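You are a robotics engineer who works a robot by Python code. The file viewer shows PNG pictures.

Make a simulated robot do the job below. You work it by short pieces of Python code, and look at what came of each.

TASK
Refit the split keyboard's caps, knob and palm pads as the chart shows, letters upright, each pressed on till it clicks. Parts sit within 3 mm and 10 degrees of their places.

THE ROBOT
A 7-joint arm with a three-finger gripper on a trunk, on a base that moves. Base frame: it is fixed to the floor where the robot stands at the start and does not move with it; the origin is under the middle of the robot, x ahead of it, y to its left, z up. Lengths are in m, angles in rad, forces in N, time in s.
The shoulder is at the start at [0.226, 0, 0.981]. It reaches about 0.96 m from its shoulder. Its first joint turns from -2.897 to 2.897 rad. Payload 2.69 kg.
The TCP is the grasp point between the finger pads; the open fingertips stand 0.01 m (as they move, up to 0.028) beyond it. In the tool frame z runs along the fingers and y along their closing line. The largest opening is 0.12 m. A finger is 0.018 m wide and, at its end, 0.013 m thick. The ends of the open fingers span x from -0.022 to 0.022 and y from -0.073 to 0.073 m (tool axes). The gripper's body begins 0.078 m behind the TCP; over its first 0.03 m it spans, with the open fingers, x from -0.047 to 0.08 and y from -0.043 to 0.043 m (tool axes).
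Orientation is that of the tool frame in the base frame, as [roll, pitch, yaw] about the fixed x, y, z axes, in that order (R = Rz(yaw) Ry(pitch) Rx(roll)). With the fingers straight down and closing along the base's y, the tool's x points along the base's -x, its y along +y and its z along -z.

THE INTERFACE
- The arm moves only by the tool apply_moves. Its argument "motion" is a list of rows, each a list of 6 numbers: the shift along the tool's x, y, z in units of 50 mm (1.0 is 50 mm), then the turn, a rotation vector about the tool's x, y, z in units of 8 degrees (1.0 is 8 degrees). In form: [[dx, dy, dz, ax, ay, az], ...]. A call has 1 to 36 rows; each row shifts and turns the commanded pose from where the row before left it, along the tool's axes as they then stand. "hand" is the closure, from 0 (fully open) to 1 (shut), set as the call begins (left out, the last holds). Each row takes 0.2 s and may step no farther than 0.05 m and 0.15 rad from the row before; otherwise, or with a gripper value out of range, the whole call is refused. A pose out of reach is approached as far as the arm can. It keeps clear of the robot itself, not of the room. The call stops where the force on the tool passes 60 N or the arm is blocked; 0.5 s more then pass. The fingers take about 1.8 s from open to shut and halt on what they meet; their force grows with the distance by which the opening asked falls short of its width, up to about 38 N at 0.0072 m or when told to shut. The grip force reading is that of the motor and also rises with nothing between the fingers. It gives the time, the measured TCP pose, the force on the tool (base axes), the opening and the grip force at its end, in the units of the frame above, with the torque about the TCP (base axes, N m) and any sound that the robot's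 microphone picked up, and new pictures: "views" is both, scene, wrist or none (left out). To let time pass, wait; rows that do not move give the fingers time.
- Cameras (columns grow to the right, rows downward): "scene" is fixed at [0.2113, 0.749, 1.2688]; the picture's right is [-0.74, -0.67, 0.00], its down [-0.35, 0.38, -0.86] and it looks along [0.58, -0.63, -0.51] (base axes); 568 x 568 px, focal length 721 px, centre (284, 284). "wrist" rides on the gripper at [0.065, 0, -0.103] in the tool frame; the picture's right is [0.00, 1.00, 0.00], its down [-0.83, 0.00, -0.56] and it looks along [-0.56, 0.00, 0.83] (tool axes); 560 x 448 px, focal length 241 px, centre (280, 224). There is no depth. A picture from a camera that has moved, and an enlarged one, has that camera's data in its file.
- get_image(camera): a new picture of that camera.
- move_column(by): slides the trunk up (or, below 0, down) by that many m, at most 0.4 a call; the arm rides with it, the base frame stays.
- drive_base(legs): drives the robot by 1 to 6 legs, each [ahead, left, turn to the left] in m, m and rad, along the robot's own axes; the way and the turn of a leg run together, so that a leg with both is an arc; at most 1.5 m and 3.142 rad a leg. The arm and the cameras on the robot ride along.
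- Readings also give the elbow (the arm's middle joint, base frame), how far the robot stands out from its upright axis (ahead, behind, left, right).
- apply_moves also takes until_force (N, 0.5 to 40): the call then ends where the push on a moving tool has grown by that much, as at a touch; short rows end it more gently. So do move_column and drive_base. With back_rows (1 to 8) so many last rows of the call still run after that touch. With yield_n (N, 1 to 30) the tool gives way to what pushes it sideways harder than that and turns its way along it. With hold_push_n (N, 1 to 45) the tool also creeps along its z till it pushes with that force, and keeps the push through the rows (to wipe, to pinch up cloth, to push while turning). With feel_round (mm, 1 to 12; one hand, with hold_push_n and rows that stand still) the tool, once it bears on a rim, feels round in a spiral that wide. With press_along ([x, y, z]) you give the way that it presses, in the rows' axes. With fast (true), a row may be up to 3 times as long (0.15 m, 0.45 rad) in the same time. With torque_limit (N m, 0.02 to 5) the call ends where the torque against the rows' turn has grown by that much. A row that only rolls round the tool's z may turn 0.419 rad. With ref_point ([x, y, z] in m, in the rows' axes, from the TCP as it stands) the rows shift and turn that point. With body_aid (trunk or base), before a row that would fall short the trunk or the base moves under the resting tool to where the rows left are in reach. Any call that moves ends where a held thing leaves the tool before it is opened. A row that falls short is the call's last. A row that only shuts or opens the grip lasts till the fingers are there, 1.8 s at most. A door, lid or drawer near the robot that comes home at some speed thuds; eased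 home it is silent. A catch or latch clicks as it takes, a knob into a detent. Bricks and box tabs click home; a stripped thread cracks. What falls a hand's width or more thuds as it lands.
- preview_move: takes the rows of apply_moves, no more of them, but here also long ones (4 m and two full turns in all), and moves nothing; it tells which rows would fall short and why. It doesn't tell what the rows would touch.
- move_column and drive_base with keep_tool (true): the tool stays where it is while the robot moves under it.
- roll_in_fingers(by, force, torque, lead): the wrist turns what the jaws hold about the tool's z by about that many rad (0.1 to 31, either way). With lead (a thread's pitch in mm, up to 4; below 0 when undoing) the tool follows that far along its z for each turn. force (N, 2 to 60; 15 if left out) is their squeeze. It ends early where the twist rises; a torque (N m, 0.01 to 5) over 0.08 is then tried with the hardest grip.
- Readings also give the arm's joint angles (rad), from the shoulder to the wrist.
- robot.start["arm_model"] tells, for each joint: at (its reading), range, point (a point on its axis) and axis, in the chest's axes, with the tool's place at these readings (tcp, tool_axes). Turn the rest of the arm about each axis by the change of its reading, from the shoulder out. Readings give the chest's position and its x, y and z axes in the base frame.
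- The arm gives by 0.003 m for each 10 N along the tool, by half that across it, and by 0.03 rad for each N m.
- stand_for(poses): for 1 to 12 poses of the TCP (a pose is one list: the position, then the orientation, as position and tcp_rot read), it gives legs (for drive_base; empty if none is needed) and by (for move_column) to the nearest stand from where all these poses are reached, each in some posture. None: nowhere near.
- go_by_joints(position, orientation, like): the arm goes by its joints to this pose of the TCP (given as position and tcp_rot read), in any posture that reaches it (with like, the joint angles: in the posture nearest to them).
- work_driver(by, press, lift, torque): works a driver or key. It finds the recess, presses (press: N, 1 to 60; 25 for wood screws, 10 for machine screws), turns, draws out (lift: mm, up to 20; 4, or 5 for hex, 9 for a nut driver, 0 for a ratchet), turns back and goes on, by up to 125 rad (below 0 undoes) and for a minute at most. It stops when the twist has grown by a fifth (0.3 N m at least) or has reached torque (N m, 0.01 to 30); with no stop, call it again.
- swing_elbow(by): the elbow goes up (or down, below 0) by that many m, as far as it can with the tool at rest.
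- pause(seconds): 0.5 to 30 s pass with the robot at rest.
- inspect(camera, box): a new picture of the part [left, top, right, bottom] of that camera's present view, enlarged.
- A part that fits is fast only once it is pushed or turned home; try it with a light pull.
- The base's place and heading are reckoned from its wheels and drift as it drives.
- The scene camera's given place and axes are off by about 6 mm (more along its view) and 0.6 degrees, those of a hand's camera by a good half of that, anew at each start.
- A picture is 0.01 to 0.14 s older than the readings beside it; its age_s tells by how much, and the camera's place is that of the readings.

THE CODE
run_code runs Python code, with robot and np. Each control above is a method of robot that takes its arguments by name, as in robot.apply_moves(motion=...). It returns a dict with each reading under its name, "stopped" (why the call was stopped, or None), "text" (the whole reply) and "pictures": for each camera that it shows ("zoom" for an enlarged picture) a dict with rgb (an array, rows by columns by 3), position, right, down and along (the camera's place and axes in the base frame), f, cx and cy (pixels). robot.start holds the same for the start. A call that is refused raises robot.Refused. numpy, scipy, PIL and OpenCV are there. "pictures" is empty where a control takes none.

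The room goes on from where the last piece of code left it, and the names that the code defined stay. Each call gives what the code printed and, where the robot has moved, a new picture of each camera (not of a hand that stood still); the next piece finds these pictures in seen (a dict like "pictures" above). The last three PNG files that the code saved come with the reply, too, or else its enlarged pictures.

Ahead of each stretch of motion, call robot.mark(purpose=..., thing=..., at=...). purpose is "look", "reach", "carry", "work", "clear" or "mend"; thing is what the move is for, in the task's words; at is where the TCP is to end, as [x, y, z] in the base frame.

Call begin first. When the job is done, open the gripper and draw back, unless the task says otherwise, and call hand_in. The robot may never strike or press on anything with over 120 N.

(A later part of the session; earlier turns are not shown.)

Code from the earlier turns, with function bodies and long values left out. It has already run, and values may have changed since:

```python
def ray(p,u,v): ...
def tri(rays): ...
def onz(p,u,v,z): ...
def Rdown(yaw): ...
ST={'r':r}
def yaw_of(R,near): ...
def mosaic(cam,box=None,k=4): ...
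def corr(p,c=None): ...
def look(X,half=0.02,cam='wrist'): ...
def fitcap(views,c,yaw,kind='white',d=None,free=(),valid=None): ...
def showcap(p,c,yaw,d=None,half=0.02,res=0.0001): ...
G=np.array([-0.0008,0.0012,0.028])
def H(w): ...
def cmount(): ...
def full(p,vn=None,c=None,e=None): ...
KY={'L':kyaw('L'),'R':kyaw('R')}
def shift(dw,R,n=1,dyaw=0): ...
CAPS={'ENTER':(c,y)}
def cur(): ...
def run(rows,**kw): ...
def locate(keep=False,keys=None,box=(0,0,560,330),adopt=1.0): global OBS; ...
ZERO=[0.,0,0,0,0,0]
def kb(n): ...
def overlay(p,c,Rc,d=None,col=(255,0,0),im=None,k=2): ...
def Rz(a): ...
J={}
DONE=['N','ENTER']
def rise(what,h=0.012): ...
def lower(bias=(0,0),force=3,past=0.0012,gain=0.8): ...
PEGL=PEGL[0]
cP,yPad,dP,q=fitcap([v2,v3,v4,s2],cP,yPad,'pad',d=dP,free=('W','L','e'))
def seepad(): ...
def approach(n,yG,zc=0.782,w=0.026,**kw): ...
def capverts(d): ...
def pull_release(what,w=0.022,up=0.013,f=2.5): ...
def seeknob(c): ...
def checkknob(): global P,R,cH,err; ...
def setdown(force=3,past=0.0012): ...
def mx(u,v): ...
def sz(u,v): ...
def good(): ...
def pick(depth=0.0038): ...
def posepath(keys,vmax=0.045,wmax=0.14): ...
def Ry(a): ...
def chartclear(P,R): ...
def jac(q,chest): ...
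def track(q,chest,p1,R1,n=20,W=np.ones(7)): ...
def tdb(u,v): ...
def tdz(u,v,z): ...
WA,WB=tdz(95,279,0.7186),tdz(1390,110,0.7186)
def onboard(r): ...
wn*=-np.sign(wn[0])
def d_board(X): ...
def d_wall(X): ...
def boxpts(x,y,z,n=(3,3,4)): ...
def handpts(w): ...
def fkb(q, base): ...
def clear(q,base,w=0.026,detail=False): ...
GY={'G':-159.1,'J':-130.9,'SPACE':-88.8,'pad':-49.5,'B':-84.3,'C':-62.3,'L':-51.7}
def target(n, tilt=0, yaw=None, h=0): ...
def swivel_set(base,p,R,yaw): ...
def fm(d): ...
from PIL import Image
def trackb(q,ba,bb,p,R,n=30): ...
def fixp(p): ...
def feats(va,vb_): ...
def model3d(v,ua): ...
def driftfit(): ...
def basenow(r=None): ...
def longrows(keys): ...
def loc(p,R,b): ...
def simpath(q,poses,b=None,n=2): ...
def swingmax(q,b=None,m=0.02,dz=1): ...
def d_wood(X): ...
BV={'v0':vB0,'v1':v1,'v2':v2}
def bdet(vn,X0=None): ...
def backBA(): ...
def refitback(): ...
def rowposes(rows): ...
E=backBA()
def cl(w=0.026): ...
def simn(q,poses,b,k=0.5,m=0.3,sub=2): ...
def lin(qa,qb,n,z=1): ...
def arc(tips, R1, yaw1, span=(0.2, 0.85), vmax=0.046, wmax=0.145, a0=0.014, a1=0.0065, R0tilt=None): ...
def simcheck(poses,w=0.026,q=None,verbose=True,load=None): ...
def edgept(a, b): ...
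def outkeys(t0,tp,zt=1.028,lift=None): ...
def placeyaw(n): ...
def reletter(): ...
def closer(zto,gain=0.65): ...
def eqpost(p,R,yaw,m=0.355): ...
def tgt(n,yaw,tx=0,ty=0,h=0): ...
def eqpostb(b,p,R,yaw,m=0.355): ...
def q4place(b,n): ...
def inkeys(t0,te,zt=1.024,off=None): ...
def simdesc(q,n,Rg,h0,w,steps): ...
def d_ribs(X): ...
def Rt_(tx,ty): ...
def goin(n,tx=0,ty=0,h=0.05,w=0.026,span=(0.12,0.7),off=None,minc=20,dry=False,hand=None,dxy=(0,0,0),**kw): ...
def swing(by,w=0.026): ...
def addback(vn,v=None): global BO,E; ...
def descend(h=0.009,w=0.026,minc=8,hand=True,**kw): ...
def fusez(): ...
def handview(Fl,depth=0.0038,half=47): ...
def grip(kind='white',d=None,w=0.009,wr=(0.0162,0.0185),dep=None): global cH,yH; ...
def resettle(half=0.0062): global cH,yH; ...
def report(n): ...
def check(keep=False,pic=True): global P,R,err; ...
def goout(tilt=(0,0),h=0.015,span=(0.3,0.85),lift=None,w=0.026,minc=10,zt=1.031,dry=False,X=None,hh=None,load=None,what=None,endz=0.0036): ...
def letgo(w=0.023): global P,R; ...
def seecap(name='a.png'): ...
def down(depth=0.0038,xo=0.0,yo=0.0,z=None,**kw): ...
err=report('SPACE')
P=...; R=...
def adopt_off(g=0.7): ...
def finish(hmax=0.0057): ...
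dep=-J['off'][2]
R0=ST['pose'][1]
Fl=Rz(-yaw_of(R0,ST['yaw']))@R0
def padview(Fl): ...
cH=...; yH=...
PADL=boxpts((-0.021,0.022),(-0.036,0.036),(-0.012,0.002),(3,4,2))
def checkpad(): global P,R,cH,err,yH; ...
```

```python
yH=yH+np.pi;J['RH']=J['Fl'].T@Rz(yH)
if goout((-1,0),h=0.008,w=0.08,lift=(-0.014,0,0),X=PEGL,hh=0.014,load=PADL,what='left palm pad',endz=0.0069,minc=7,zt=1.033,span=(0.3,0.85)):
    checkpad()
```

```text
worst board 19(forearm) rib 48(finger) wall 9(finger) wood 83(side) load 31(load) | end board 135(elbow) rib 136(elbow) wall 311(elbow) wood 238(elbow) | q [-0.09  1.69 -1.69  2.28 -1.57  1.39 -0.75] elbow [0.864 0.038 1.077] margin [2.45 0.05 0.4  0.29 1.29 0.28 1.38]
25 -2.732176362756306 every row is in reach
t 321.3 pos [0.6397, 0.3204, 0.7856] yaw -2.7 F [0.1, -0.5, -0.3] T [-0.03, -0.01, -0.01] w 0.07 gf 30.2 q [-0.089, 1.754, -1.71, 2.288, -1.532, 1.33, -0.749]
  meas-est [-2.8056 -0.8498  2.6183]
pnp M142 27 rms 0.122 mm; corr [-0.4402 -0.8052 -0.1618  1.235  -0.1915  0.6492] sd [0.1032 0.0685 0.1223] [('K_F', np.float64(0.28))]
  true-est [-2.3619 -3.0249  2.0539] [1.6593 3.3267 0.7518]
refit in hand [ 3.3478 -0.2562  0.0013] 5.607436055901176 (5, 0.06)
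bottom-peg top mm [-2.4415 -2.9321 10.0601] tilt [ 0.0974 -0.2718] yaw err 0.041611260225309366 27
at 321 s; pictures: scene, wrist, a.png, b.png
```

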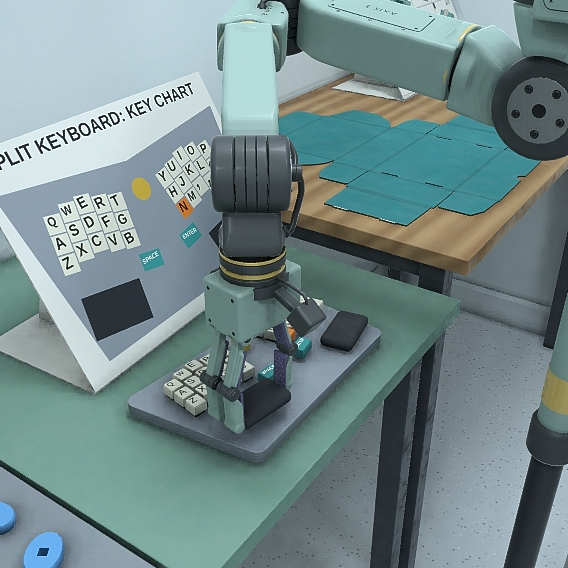

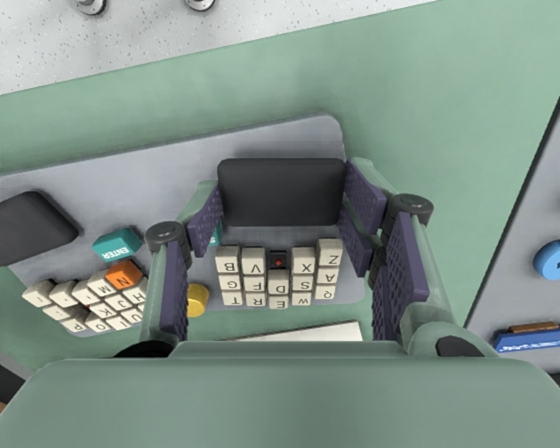

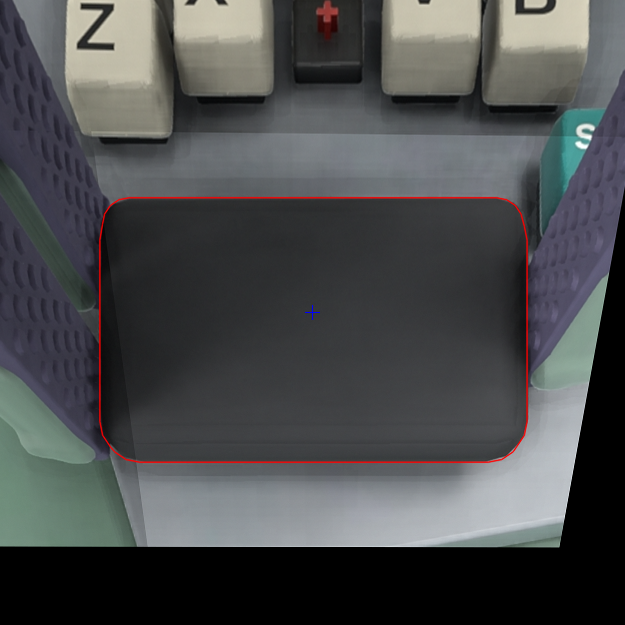

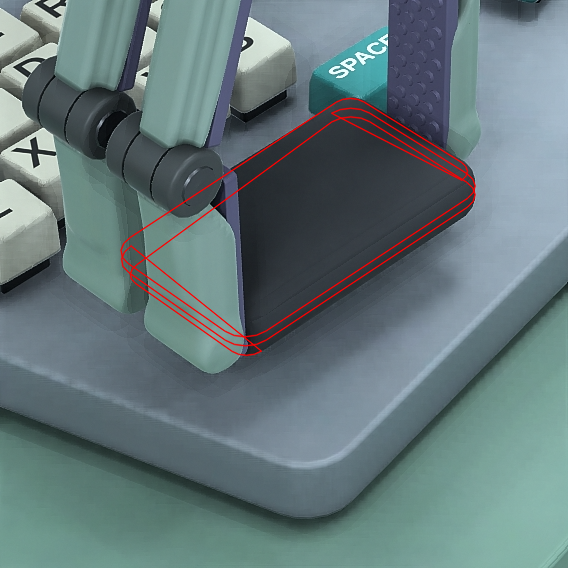

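```python
run(shift([-err[0]*0.6,-err[1]*0.65,0.0035-err[2]],R,2)+[ZERO]);checkpad()
```

```text
t 322.1 pos [0.6419, 0.3213, 0.779] yaw -2.8 F [-0.8, 0.4, -0.4] T [0.02, 0.01, -0.01] w 0.07 gf 30.7 q [-0.094, 1.745, -1.728, 2.279, -1.548, 1.325, -0.752]
  meas-est [-0.8746  1.9561  1.1525]
pnp M143 27 rms 0.109 mm; corr [ 1.2756 -1.2393 -0.7852  0.9138 -2.1015  1.2537] sd [0.1009 0.0621 0.1189] []
  true-est [0.1191 0.1336 0.5927] [-0.2968  0.3279  0.1543]
refit in hand [ 3.0419 -0.2499  0.0009] 7.273696771650164 (7, 2.1)
bottom-peg top mm [-0.8677 -0.902   4.093 ] tilt [ 0.1162 -0.2548] yaw err 0.05041488368063085 27
at 322 s; pictures: scene, wrist, a.png, b.png
```

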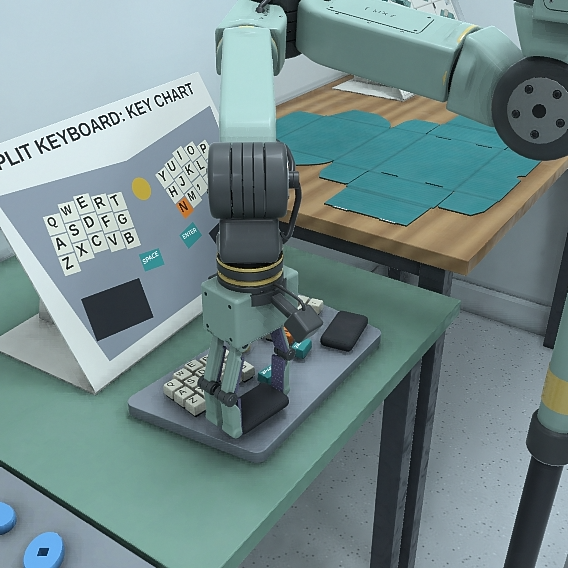

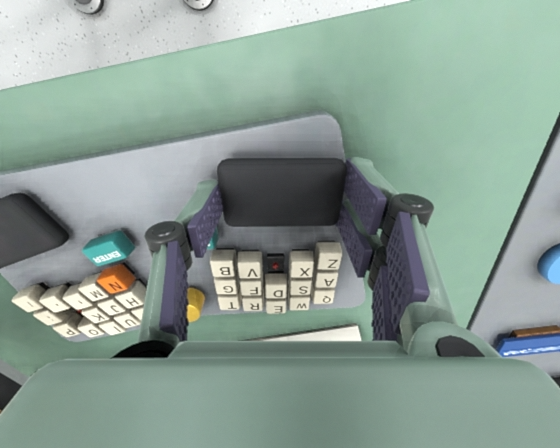

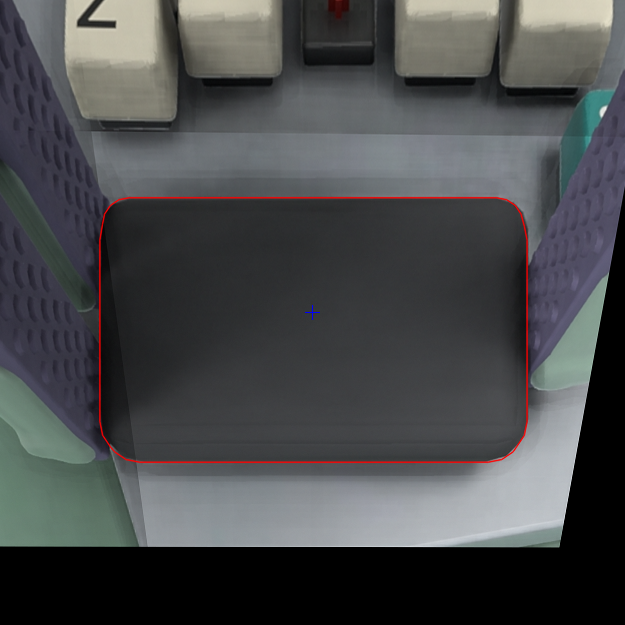

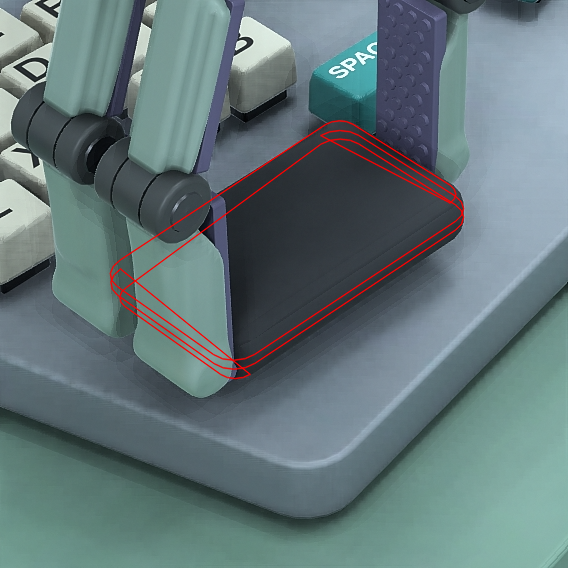

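```python
robot.mark(purpose="work",thing="left palm pad",at=list(P+[-err[0],-err[1],-err[2]-0.0069]))
rows=shift([-err[0]*0.85,-err[1]*0.95,-0.0015],R,1)+shift([0,0,-(err[2]-0.0015+0.004)],R,3)+shift([0,0,-0.0029-0.003],R,5)
r=run(rows,until_force=10);checkpad()
```

```text
t 324.3 pos [0.642, 0.3223, 0.7685] yaw -2.7 F [0.2, 0.3, -5.4] T [-0.06, -0.03, 0.01] w 0.07 gf 30.6 q [-0.103, 1.735, -1.752, 2.272, -1.571, 1.314, -0.749]
  >> heard: snap
  >> stopped in row 9: the force on the tool changed by as much as was asked; the commanded pose now lies on the row's line, as far along as the tool got
  meas-est [0. 0. 0.]
pnp M144 27 rms 0.107 mm; corr [ 0.1847 -1.6104 -0.6517 -0.4633 -1.2999  1.251 ] sd [0.0977 0.0562 0.1082] []
  true-est [ 0.7458 -2.0653 -0.2183] [-2.0249 -0.9946  0.3631]
refit in hand [ 7.1251 -0.464   0.0039] 5.149965364242192 (7, 0.79)
bottom-peg top mm [-0.1424 -0.079  -5.8605] tilt [ 0.0593 -0.1387] yaw err 0.07102661338528549 27
at 324 s; pictures: scene, wrist, a.png, b.png
```

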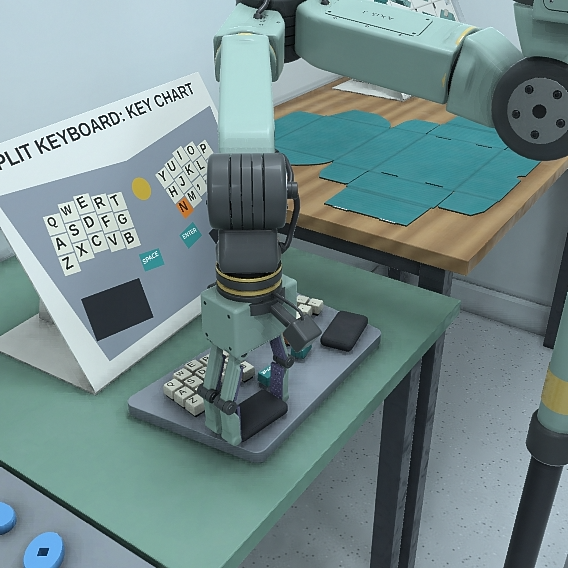

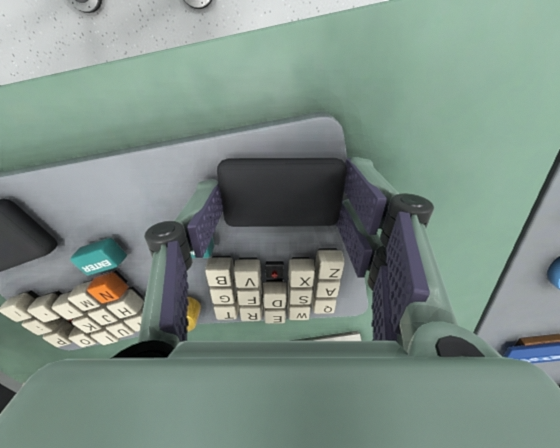

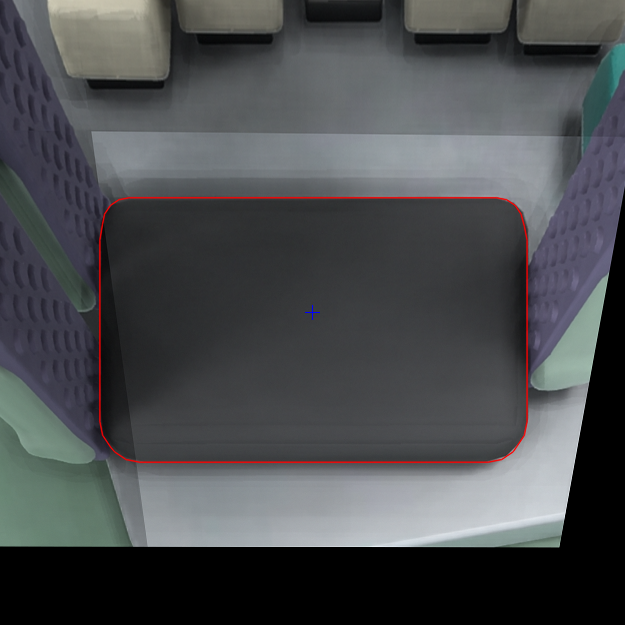

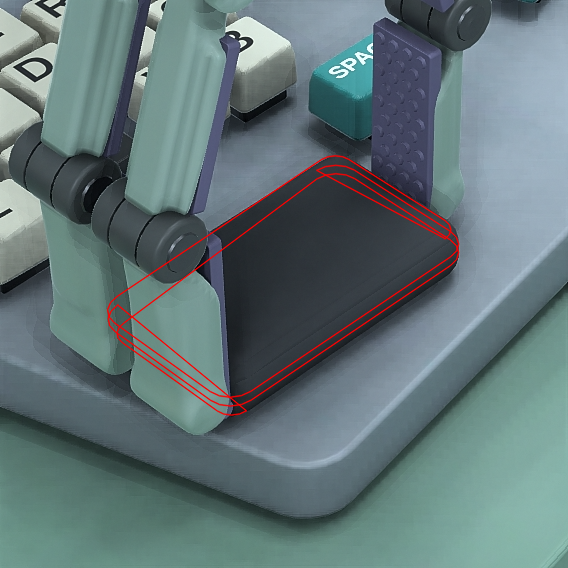

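```python
DONE.append('padL')
robot.mark(purpose="clear",thing="left palm pad",at=list(cur()[0]+[0,0,0.02]))
r=run(shift([0,0,-0.0008],R,1)+[ZERO]*2,hand=H(0.078))
P,R=locate(keys=kb,box=(0,0,560,345),adopt=0.6)
Image.fromarray(np.vstack([BV['v2']['rgb'][800:1400,1600:2240],BV['v3']['rgb'][950:1550,1600:2240]])).save('a.png')
Image.fromarray(BV['v1']['rgb'][900:1330,700:1150]).resize((900,860)).save('b.png')
```

```text
t 325.7 pos [0.6426, 0.3215, 0.7703] yaw -2.7 F [0.0, 0.0, 0.3] T [0.01, 0.02, 0.0] w 0.0772 gf 0.0 q [-0.098, 1.737, -1.747, 2.274, -1.566, 1.316, -0.752]
  >> mean force: [0.09, 0.11, -0.24]
  meas-est [0.3394 1.0928 2.6092]
pnp M145 27 rms 0.108 mm; corr [-0.6862 -1.1743 -0.0527  0.2775 -1.5302  0.8836] sd [0.0979 0.0572 0.1097] [('K_F', np.float64(0.27))]
  true-est [ 0.6994 -0.7088  2.7809] [ 0.1331  0.0591 -0.0894]
at 326 s; pictures: scene, wrist, a.png, b.png
```

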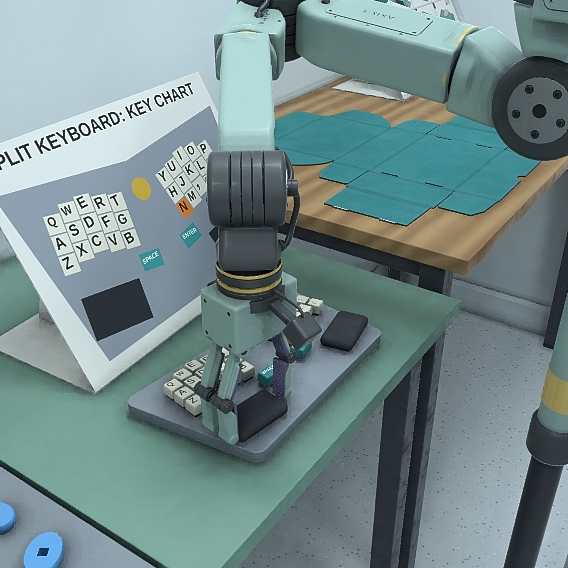

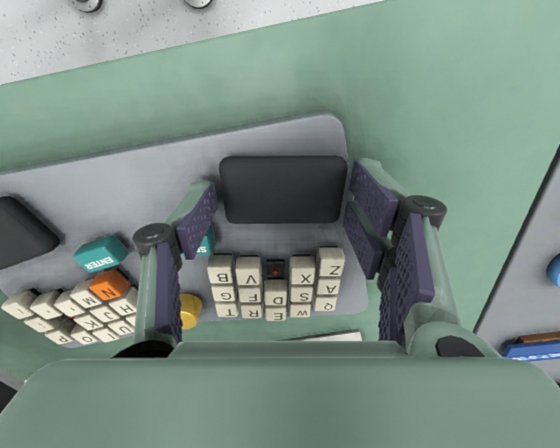

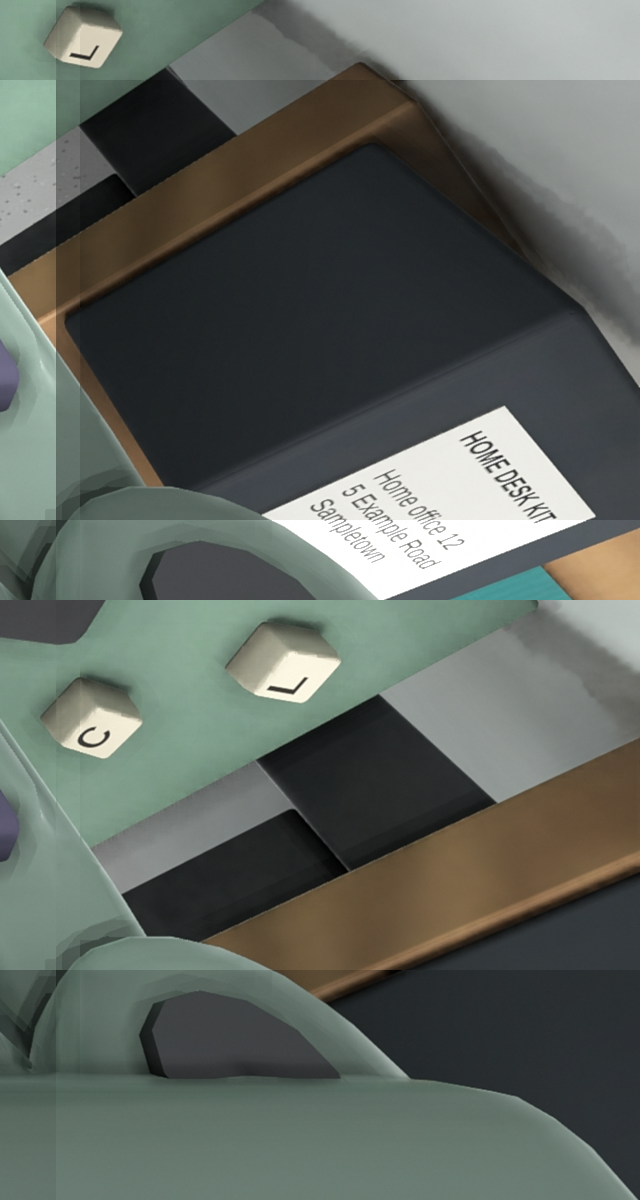

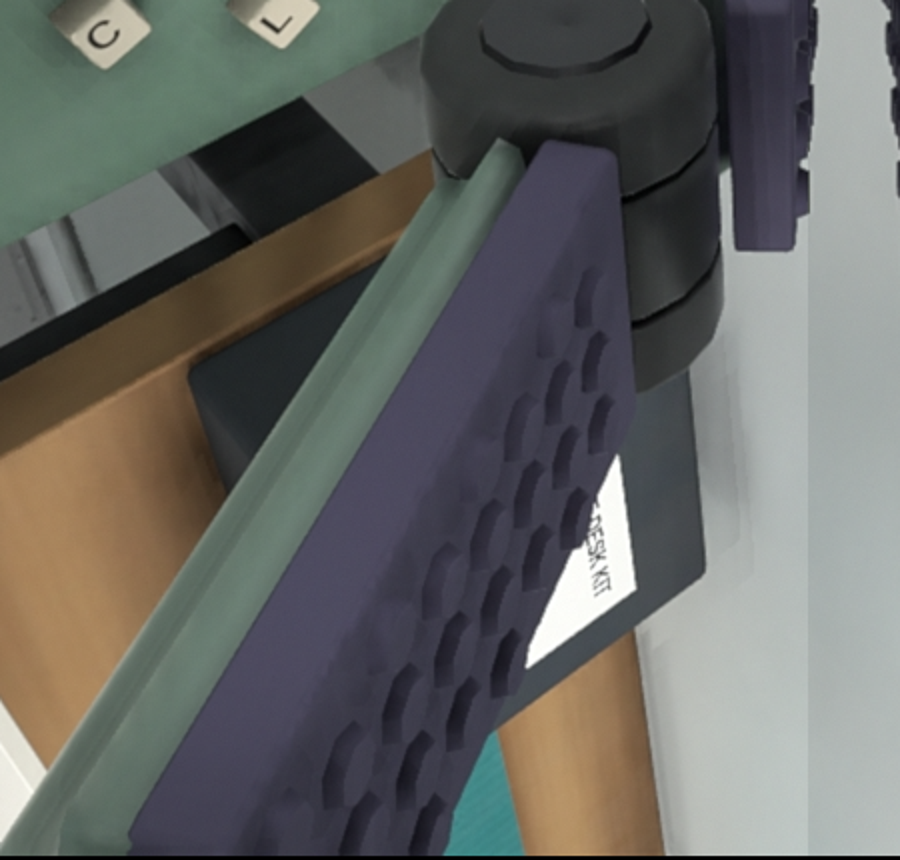

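```python
qa=full(BV['v1'],None,None,E['v1']);qb=full(BV['v2'],None,None,E['v2'])
lab=tri([ray(qa,1018,1194.5),ray(qb,2196,1317)]);blc=tri([ray(qa,794.5,1087.5),ray(qb,1665,1122)]);print(lab,blc)
zt=lab[0][2];print('top edge',onz(qb,1600+585,800+310,zt),onz(qb,1600+170,800+492,zt),'bottom',onz(qb,1600+372,800+143,blc[0][2]))
print('wood top edge',onz(qb,1600+415,800+100,blc[0][2]),onz(qb,1600+45,800+322,blc[0][2]))
BS=basenow()
for yaw in (-52.1,):
  for tx in (0,-1.5,-3):
    for ty in (-4,-6,-8,-10):
        p,R_=tgt('L',yaw,tx,ty);q=eqpost(p,R_,yaw);print(yaw,tx,ty,fm(clear(q,BS,0.026,True)))
for tx,ty in ((0,0),(2,0),(3,-1)):
    p,R_=tgt('C',GY['C'],tx,ty);q=eqpost(p,R_,GY['C']);print('C',tx,ty,fm(clear(q,BS,0.026,True)))
```

```text
(array([ 1.2183, -0.1019,  0.8554]), [np.float64(0.00011847815984706916), np.float64(0.000118478159847041)]) (array([ 1.1263, -0.0188,  0.7807]), [np.float64(0.000289139158180596), np.float64(0.00028913915818091655)])
top edge [1.2314 0.0023 0.8554] [ 1.1265 -0.0053  0.8554] bottom [ 1.2322 -0.0042  0.7807]
wood top edge [1.2467 0.0049 0.7807] [ 1.1208 -0.0136  0.7807]
-52.1 0 -4 board 21(forearm) rib 86(cam) wall 8(body) wood 2(side)
-52.1 0 -6 board 20(forearm) rib 83(cam) wall 10(body) wood 6(side)
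-52.1 0 -8 board 17(forearm) rib 80(cam) wall 12(body) wood 10(side)
-52.1 0 -10 board 15(forearm) rib 76(forearm) wall 14(body) wood 13(side)
-52.1 -1.5 -4 board 22(forearm) rib 82(cam) wall 11(body) wood 0(side)
-52.1 -1.5 -6 board 19(forearm) rib 80(cam) wall 13(body) wood 4(side)
-52.1 -1.5 -8 board 15(forearm) rib 77(cam) wall 15(body) wood 8(side)
-52.1 -1.5 -10 board 12(forearm) rib 74(cam) wall 17(body) wood 12(side)
-52.1 -3 -4 board 21(forearm) rib 79(cam) wall 13(body) wood -1(side)
-52.1 -3 -6 board 17(forearm) rib 76(cam) wall 15(body) wood 2(side)
-52.1 -3 -8 board 14(forearm) rib 74(cam) wall 17(body) wood 6(side)
-52.1 -3 -10 board 11(forearm) rib 71(cam) wall 20(body) wood 10(side)
C 0 0 board 11(forearm) rib 59(body) wall 51(body) wood 14(side)
C 2 0 board 13(forearm) rib 62(body) wall 46(body) wood 16(side)
C 3 -1 board 14(forearm) rib 62(body) wall 44(body) wood 18(side)
at 326 s; pictures: none, as the robot has not moved
```

```python
rise('left palm pad',0.018)
if goin('L',0,-7,h=0.055,hand=H(0.026),dxy=(-0.006,0.003,0),off=(-0.012,0.006,0),minc=14,span=(0.15,0.7)):
    swing(0.095);seecap()
    Image.fromarray(ST['view']['rgb'][:1400]).resize((1400,875),Image.LANCZOS).save('b.png')
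```

```text
t 326.3 pos [0.6419, 0.3211, 0.7893] yaw -2.7 F [0.2, -0.5, 0.3] T [-0.01, 0.0, 0.02] w 0.0772 gf 0.0 q [-0.089, 1.759, -1.703, 2.279, -1.522, 1.335, -0.761]
  meas-est [-0.9823  0.9424  1.1696]
worst board 28(finger) rib 76(finger) wall 17(body) wood 24(finger) | end board 40(forearm) rib 92(cam) wall 17(body) wood 24(finger) | q [ 0.37  1.66 -1.69  1.05 -1.56  1.51 -1.56] elbow [ 0.856 -0.124  1.065] margin [2.37 0.18 0.88 0.29 1.3  0.16 1.43]
24 every row is in reach
t 331.4 pos [1.1796, 0.0513, 0.8169] yaw -52.1 F [0.0, 0.6, -0.7] T [0.03, -0.01, 0.01] w 0.0254 gf 0.0 q [0.358, 1.66, -1.691, 1.045, -1.557, 1.513, -1.564]
  meas-est [0.5281 4.0475 2.7575]
   elbow [0.8583, -0.1184, 1.0658] board 42(forearm) rib 95(cam) wall 15(body) wood 27(finger)
t 332.9 pos [1.178, 0.0497, 0.8154] yaw -52.1 F [0.7, -0.2, -0.3] T [0.0, -0.01, -0.02] w 0.0254 gf 0.1 q [0.197, 1.986, -2.372, 1.052, -0.888, 1.176, -1.688]
   elbow [0.8453, -0.0682, 1.1581] board 71(forearm) rib 93(cam) wall 16(body) wood 26(finger)
pnp M146 2 rms 0.018 mm; corr [ 0.2406  0.0617  0.5574 -0.0063 -0.1105  0.0854] sd [0.1804 0.2237 0.425 ] []
  true-est [1.1686 1.9877 2.232 ] [-3.0094 -0.7507  0.184 ]
cap moved [-0.4911 -0.381   0.    ] -0.8 (120, 0.53) z size/cam/tcp/pnp [57.6 56.5 56.4 57.6] | rel to tips [ 0.4573  0.2313 57.3863] dyaw -0.86 ['LC', 'LL']
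at 333 s; pictures: scene, wrist, a.png, b.png
```

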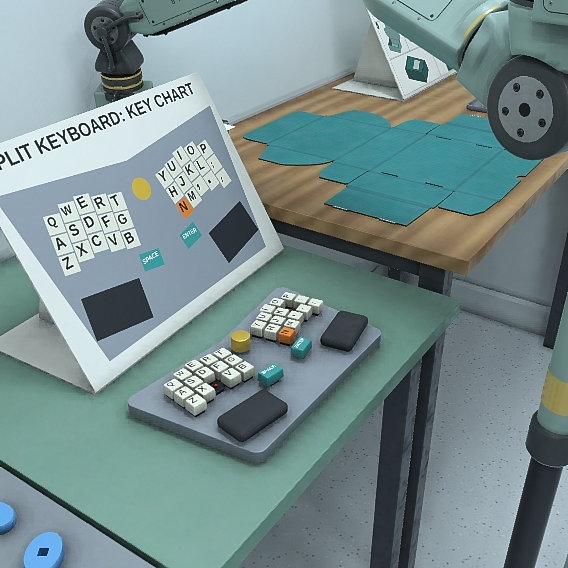

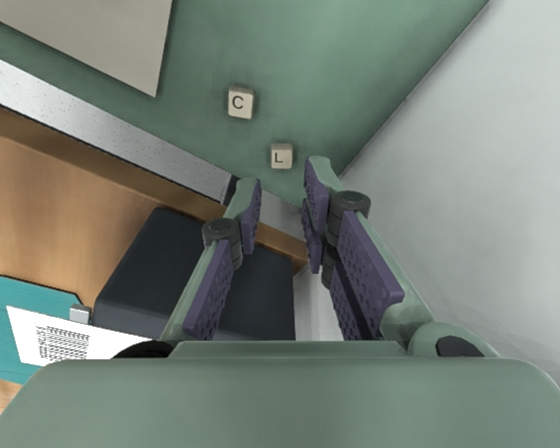

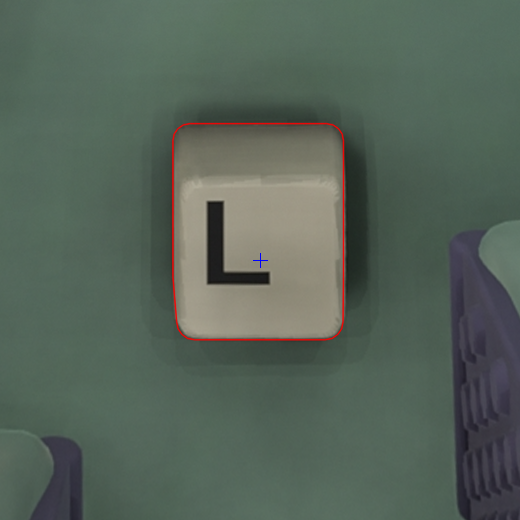

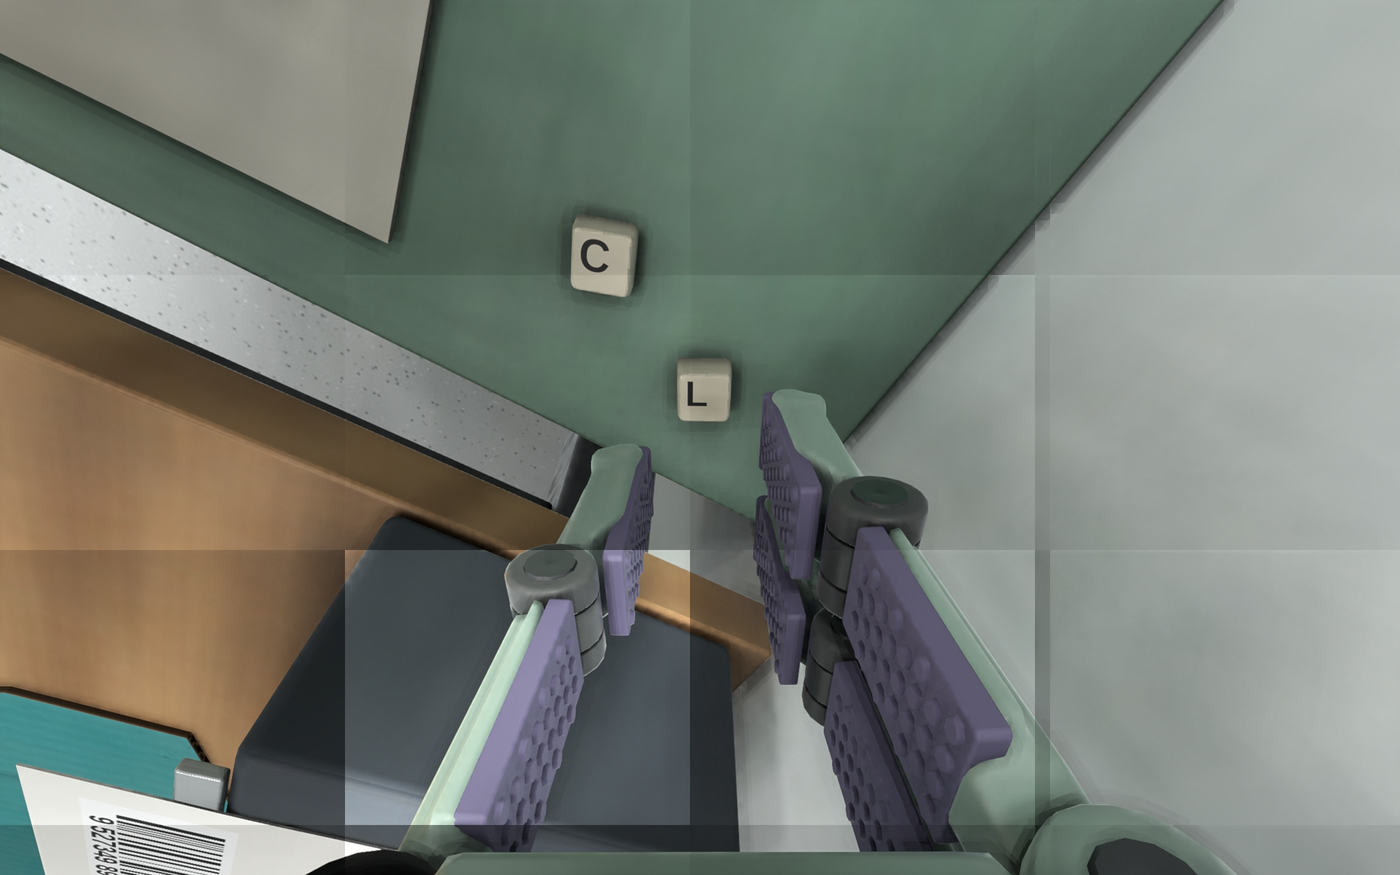

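```python
v=ST['view'];k_=1/0.625
print('bl',tri([ray(qa,794.5,1087.5),ray(qb,1665,1122),ray(v,393*k_,517*k_)]))
print('br',tri([ray(qb,1972,943),ray(v,730*k_,648*k_)]))
print('tl',onz(v,241*k_,745*k_,0.8545),'top edge',onz(v,420*k_,792*k_,0.8545),onz(v,700*k_,848*k_,0.8545),'label',onz(v,15*k_,765*k_,0.856),onz(v,390*k_,848*k_,0.856))
print('wall',[round(float((onz(v,u*k_,w*k_,0.7186)-WA)@wn*1000),1) for u,w in ((1225,0),(1035,222),(845,440))])
def d_wood(X):
    ye=-0.015+(X[:,0]-1.047)*0.117
    a=np.sqrt(np.maximum(X[:,1]-ye,0)**2+np.maximum(X[:,2]-0.783,0)**2+np.maximum(0.60-X[:,0],0)**2)
    b=np.sqrt(np.maximum(X[:,1]-ye+0.005,0)**2+np.maximum(X[:,2]-0.857,0)**2+np.maximum(1.125-X[:,0],0)**2)
    return np.minimum(a,b)
for x in (1.1265,1.2,1.231):print(x,'model face y',-0.015+(x-1.047)*0.117-0.005)
```

```text
bl (array([ 1.1262, -0.0182,  0.781 ]), [np.float64(0.0004606464675845255), np.float64(0.00015610636001058055), np.float64(0.00030751870921642697)])
br (array([ 1.2315, -0.002 ,  0.782 ]), [np.float64(0.0003237792998084336), np.float64(0.00032377929980865404)])
tl [ 1.1257 -0.0096  0.8545] top edge [ 1.1556 -0.0062  0.8545] [1.2114 0.0077 0.8545] label [ 1.0966 -0.0373  0.856 ] [ 1.1588 -0.0294  0.856 ]
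wall [0.3, 0.3, 1.3]
1.1265 model face y -0.010698499999999986
1.2 model face y -0.002098999999999996
1.231 model face y 0.0015280000000000198
at 333 s; pictures: none, as the robot has not moved
```

```python
def d_wood(X):
    ye=-0.015+(X[:,0]-1.047)*0.117;yb=-0.0175+(X[:,0]-1.1262)*0.154
    a=np.sqrt(np.maximum(X[:,1]-ye,0)**2+np.maximum(X[:,2]-0.783,0)**2+np.maximum(0.60-X[:,0],0)**2)
    b=np.sqrt(np.maximum(X[:,1]-yb,0)**2+np.maximum(X[:,2]-0.857,0)**2+np.maximum(1.09-X[:,0],0)**2)
    return np.minimum(a,b)
CAPS['L']=(J['c'],J['y']);adopt_off(0.8);J['RG']=Rdown(J['yG'])@Rt_(0,-5.5)
qs,wst=simcheck([(J['c']-[0,0,0.0055]-J['RG']@G,J['RG'])]*6)
if min(v[0] for v in wst.values())>8:
    descend(0.006,hand=False) and seecap()
```

```text
worst board 18(forearm) rib 82(cam) wall 10(body) wood 9(side) | end board 18(forearm) rib 82(cam) wall 10(body) wood 9(side) | q [ 0.25  1.8  -2.21  0.99 -1.09  1.2  -1.66] elbow [ 0.86  -0.088  1.098] margin [2.61 0.25 0.23 0.95 1.77 0.81 1.31]
worst board 27(forearm) rib 86(cam) wall 10(body) wood 9(side) | end board 27(forearm) rib 86(cam) wall 10(body) wood 9(side) | q [ 0.25  1.82 -2.21  0.99 -1.08  1.21 -1.66] elbow [ 0.859 -0.089  1.105] margin [2.61 0.2  0.24 0.96 1.78 0.8  1.33]
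t 334.5 pos [1.1831, 0.0439, 0.765] yaw -52.1 F [0.6, -0.1, 1.0] T [-0.01, -0.05, 0.0] w 0.0254 gf 0.0 q [0.253, 1.812, -2.19, 0.988, -1.105, 1.218, -1.66]
  meas-est [-1.8488  1.4094  0.3518]
   elbow [0.8603, -0.0893, 1.1057] board 27(forearm) rib 86(cam) wall 10(body) wood 11(side)
pnp M147 2 rms 0.045 mm; corr [ 1.5304 -0.4308  0.03    0.0435  0.1363  0.9254] sd [0.101  0.1665 0.3384] []
  true-est [0.4821 0.272  1.1131] [-4.9017  2.609   1.5193]
cap moved [-0.0004  0.025   0.    ] -0.1 (120, 0.8) z size/cam/tcp/pnp [6.8 6.9 5.9 7.1] | rel to tips [ 0.9501 -0.3563  6.8847] dyaw -1.06 ['LC', 'LL']
at 335 s; pictures: scene, wrist, a.png
```

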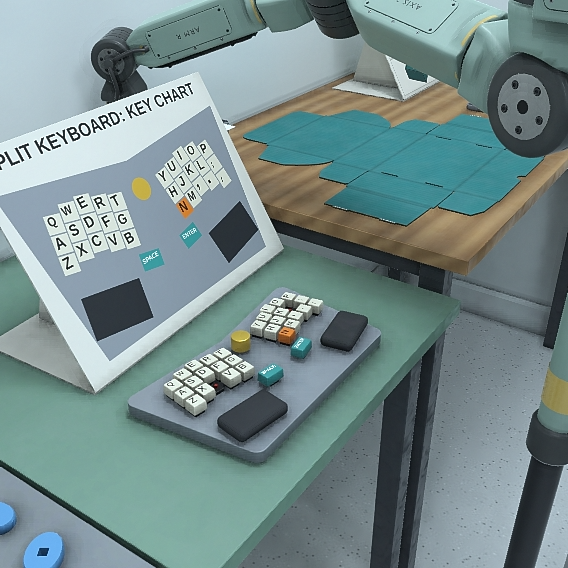

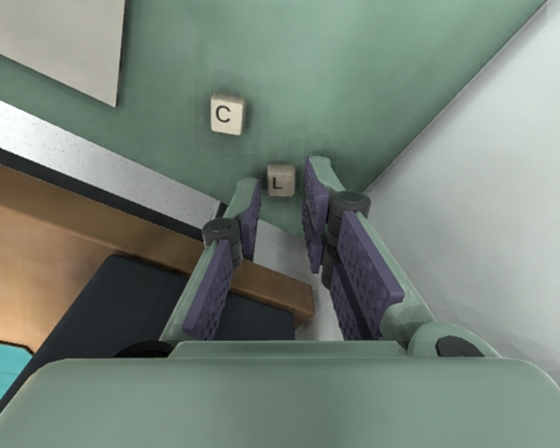

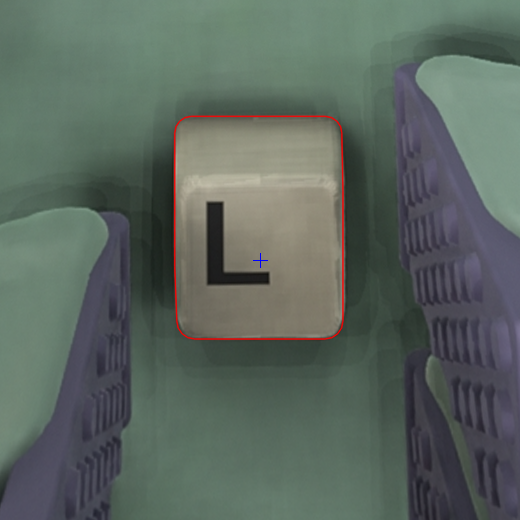

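```python
CAPS['L']=(J['c'],J['y']);down(0.0037,until_force=4);cl()
if abs(J['off'][0])<0.0014 and 0.0036<-J['off'][2]<0.005 and not ST['r']['stopped']:print(grip())
```

```text
t 335.5 pos [1.1845, 0.0454, 0.7553] yaw -53.0 F [-0.3, -0.2, -0.3] T [0.01, 0.01, 0.04] w 0.0254 gf 0.0 q [0.251, 1.796, -2.196, 0.986, -1.11, 1.199, -1.641]
  meas-est [-1.378   2.3038 -0.0301]
pnp M148 2 rms 0.02 mm; corr [ 2.3252  0.717   0.2233  0.0906 -0.0691  0.249 ] sd [0.0871 0.1627 0.315 ] []
  true-est [0.9736 1.4712 0.2989] [ 4.958  -5.3983  1.0199]
cap moved [0.0622 0.0454 0.    ] 1.4 (120, 1.04) z size/cam/tcp/pnp [-4.1 -4.  -3.8 -3.6] | rel to tips [-0.5211 -1.6141 -3.7462] dyaw 1.31 ['LC', 'LL']
   elbow [0.8603, -0.091, 1.1012] board 19(forearm) rib 84(forearm) wall 10(body) wood 11(side)
t 336.5 pos [1.1845, 0.0453, 0.7553] yaw -53.0 F [0.3, -0.4, -0.5] T [0.04, 0.02, 0.04] w 0.0176 gf 30.8 q [0.251, 1.796, -2.196, 0.986, -1.11, 1.199, -1.641]
  >> mean force: [0.25, 0.19, 0.07]
  meas-est [-1.9608  1.3709 -0.2087]
   elbow [0.8603, -0.091, 1.1012] board 19(forearm) rib 84(forearm) wall 10(body) wood 11(side)
in hand [-0.3224  0.237  -3.7647] yaw -178.2 (120, 1.05)
True
at 337 s; pictures: scene, wrist, a.png
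```

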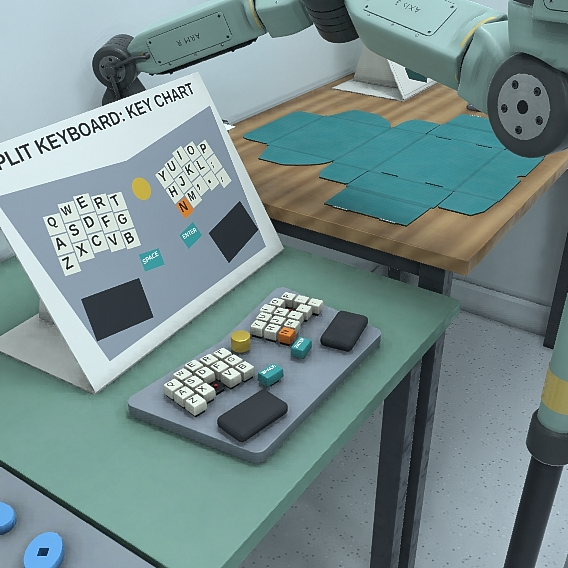

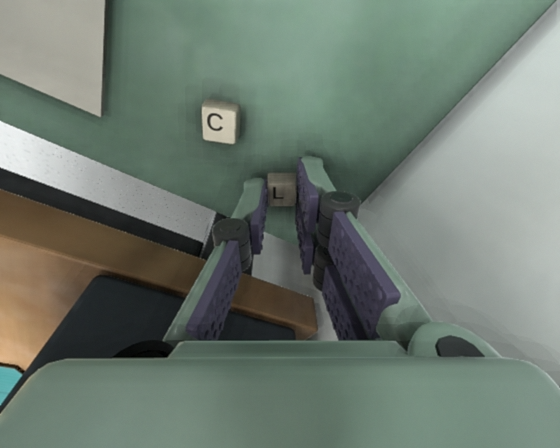

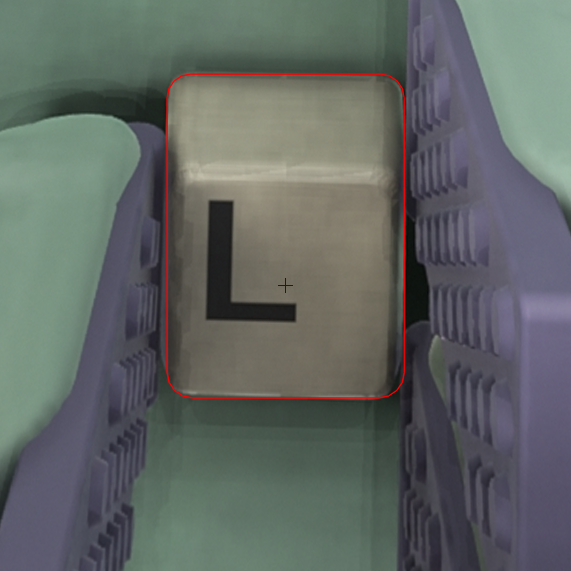

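```python
yH=yH-np.radians(1.1);J['ref']=(J['ref'][0],J['ref'][1],yH);J['RH']=J['Fl'].T@Rz(yH)
if goout((0,-2.7),h=0.015,lift=(-0.018,0.008,0),span=(0.33,0.88),minc=9):
    resettle();check()
```

```text
worst board 24(forearm) rib 56(finger) wall 11(body) wood 11(side) load 36(load) | end board 106(finger) rib 130(finger) wall 381(cam) wood 156(finger) | q [ 0.63  1.75 -1.65  2.48 -1.48  1.38  1.52] elbow [ 0.815 -0.207  1.101] margin [2.13 0.03 0.37 0.08 1.39 0.25 1.36]
27 -163.05611935254677 every row is in reach
t 342.3 pos [0.7486, 0.1398, 0.7987] yaw -163.0 F [0.5, -0.4, -0.5] T [0.0, 0.0, -0.07] w 0.0176 gf 30.8 q [0.627, 1.822, -1.681, 2.482, -1.449, 1.307, 1.506]
  meas-est [-1.574  -1.0635  0.189 ]
settled in the fingers by [ 0.1481 -0.0007 -0.0145] mm -0.56 deg; match 0.914
pnp M149 14 rms 0.156 mm; corr [ 0.0503  1.5477  0.4981 -0.4803  1.3822  1.8347] sd [0.1102 0.0526 0.1915] [('K_F', np.float64(0.31)), ('K_G', np.float64(0.3)), ('K_B', np.float64(0.25))]
  true-est [-1.0081 -0.7745 -0.1412] [-1.658   3.664   2.3841]
bottom-stem mm [-0.5656 -0.6211 14.8838] above home 18.49 cap tilt [-2.5 -1. ] yaw err -0.42 ['LO', 'LT', 'LU', 'LY', 'stC', 'K_I', 'K_H', 'K_M', 'K_K', 'K_V', 'K_F', 'K_J', 'K_G', 'K_B']
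at 342 s; pictures: scene, wrist, a.png, b.png
```

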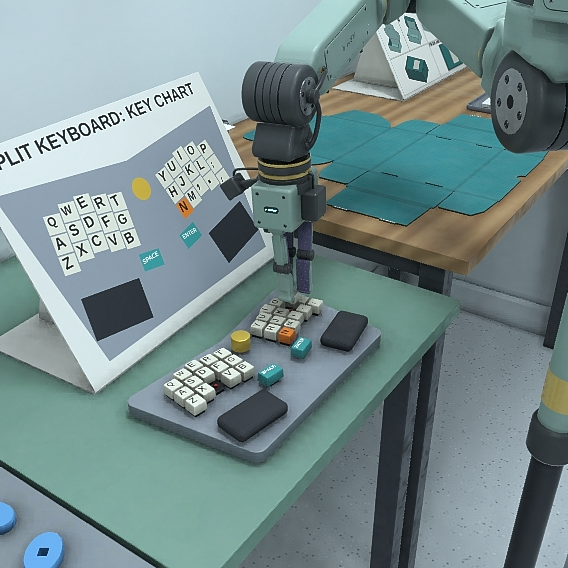

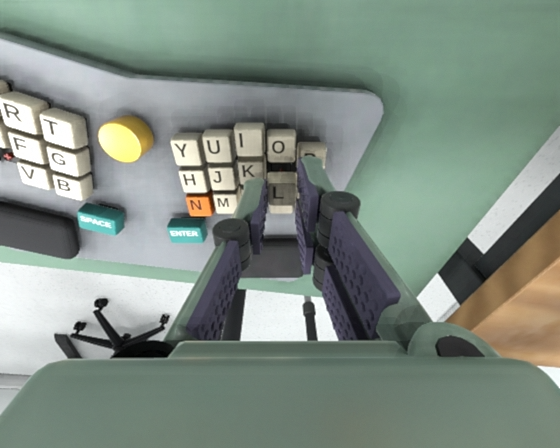

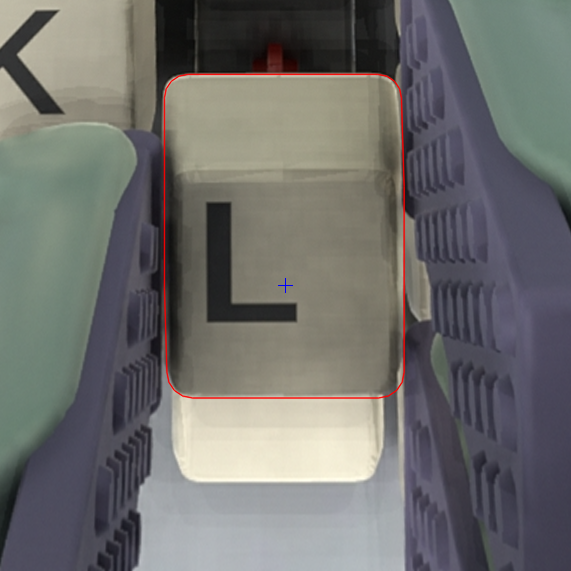

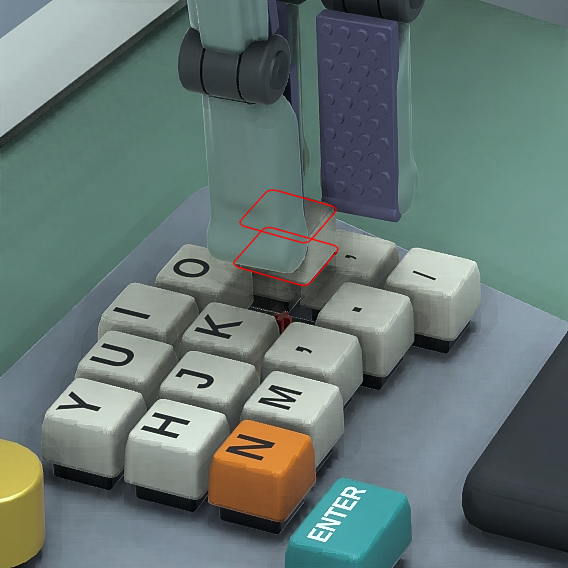

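```python
r=lower(force=3,past=0.0012,gain=0.55)
```

```text
t 344.4 pos [0.7477, 0.1412, 0.7855] yaw -163.0 F [0.1, 0.3, 0.8] T [0.0, 0.0, -0.01] w 0.0176 gf 31.1 q [0.613, 1.808, -1.721, 2.48, -1.489, 1.293, 1.517]
  >> stopped in row 8: the force on the tool changed by as much as was asked; the commanded pose now lies on the row's line, as far along as the tool got
  meas-est [0. 0. 0.]
pnp M150 11 rms 0.112 mm; corr [0.2638 0.6933 0.0858 0.4279 0.8936 1.611 ] sd [0.0994 0.0508 0.1685] []
  true-est [ 0.957  -0.493  -0.2218] [0.9948 0.1613 0.7292]
bottom-stem mm [-0.902   0.1029  2.3125] above home 5.92 cap tilt [-2.5 -1. ] yaw err -0.38 ['LO', 'LT', 'LU', 'LY', 'K_.', 'K_I', 'K_H', 'K_M', 'K_J', 'K_G', 'K_B']
at 344 s; pictures: scene, wrist, b.png
```

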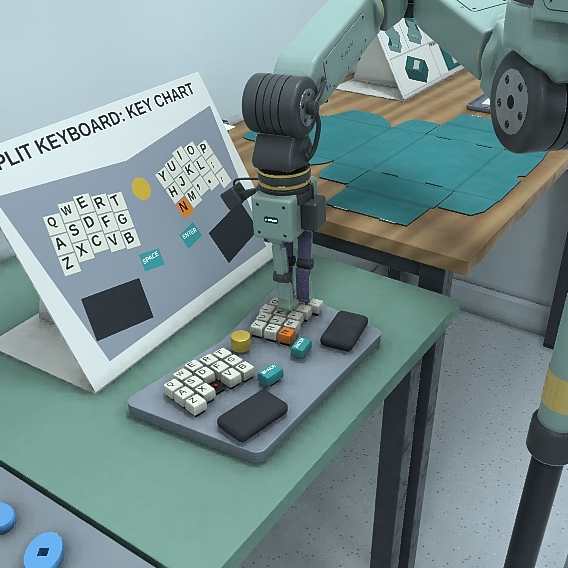

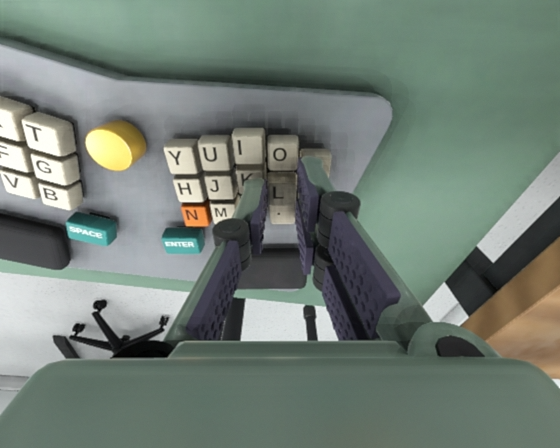

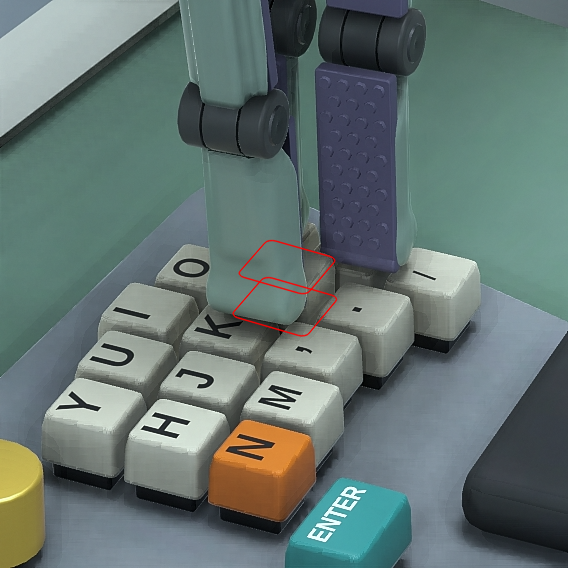

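```python
run(shift([-err[0]*0.7,-err[1]*0.7,0],R,1)+shift([0,0,-0.0006],R,1));check()
if np.linalg.norm(err[:2])<0.0009:print(finish(0.0061))
```

```text
t 344.9 pos [0.7495, 0.1417, 0.7862] yaw -163.0 F [-0.1, 0.3, -0.1] T [0.02, 0.01, 0.0] w 0.0176 gf 30.7 q [0.613, 1.81, -1.714, 2.478, -1.482, 1.295, 1.515]
  meas-est [-0.2119  0.8165  2.3768]
pnp M151 12 rms 0.113 mm; corr [ 0.2087  1.2592 -0.2678 -0.3641 -0.0625  0.903 ] sd [0.0993 0.0495 0.1636] []
  true-est [0.2665 0.641  2.6563] [ 0.3673 -0.445  -0.5192]
bottom-stem mm [0.0108 0.6847 4.3684] above home 7.98 cap tilt [-2.5 -1.1] yaw err -0.41 ['LO', 'LT', 'LU', 'LY', 'K_.', 'K_I', 'K_H', 'K_M', 'K_V', 'K_J', 'K_G', 'K_B']
not released
False
at 345 s; pictures: scene, wrist, b.png
```

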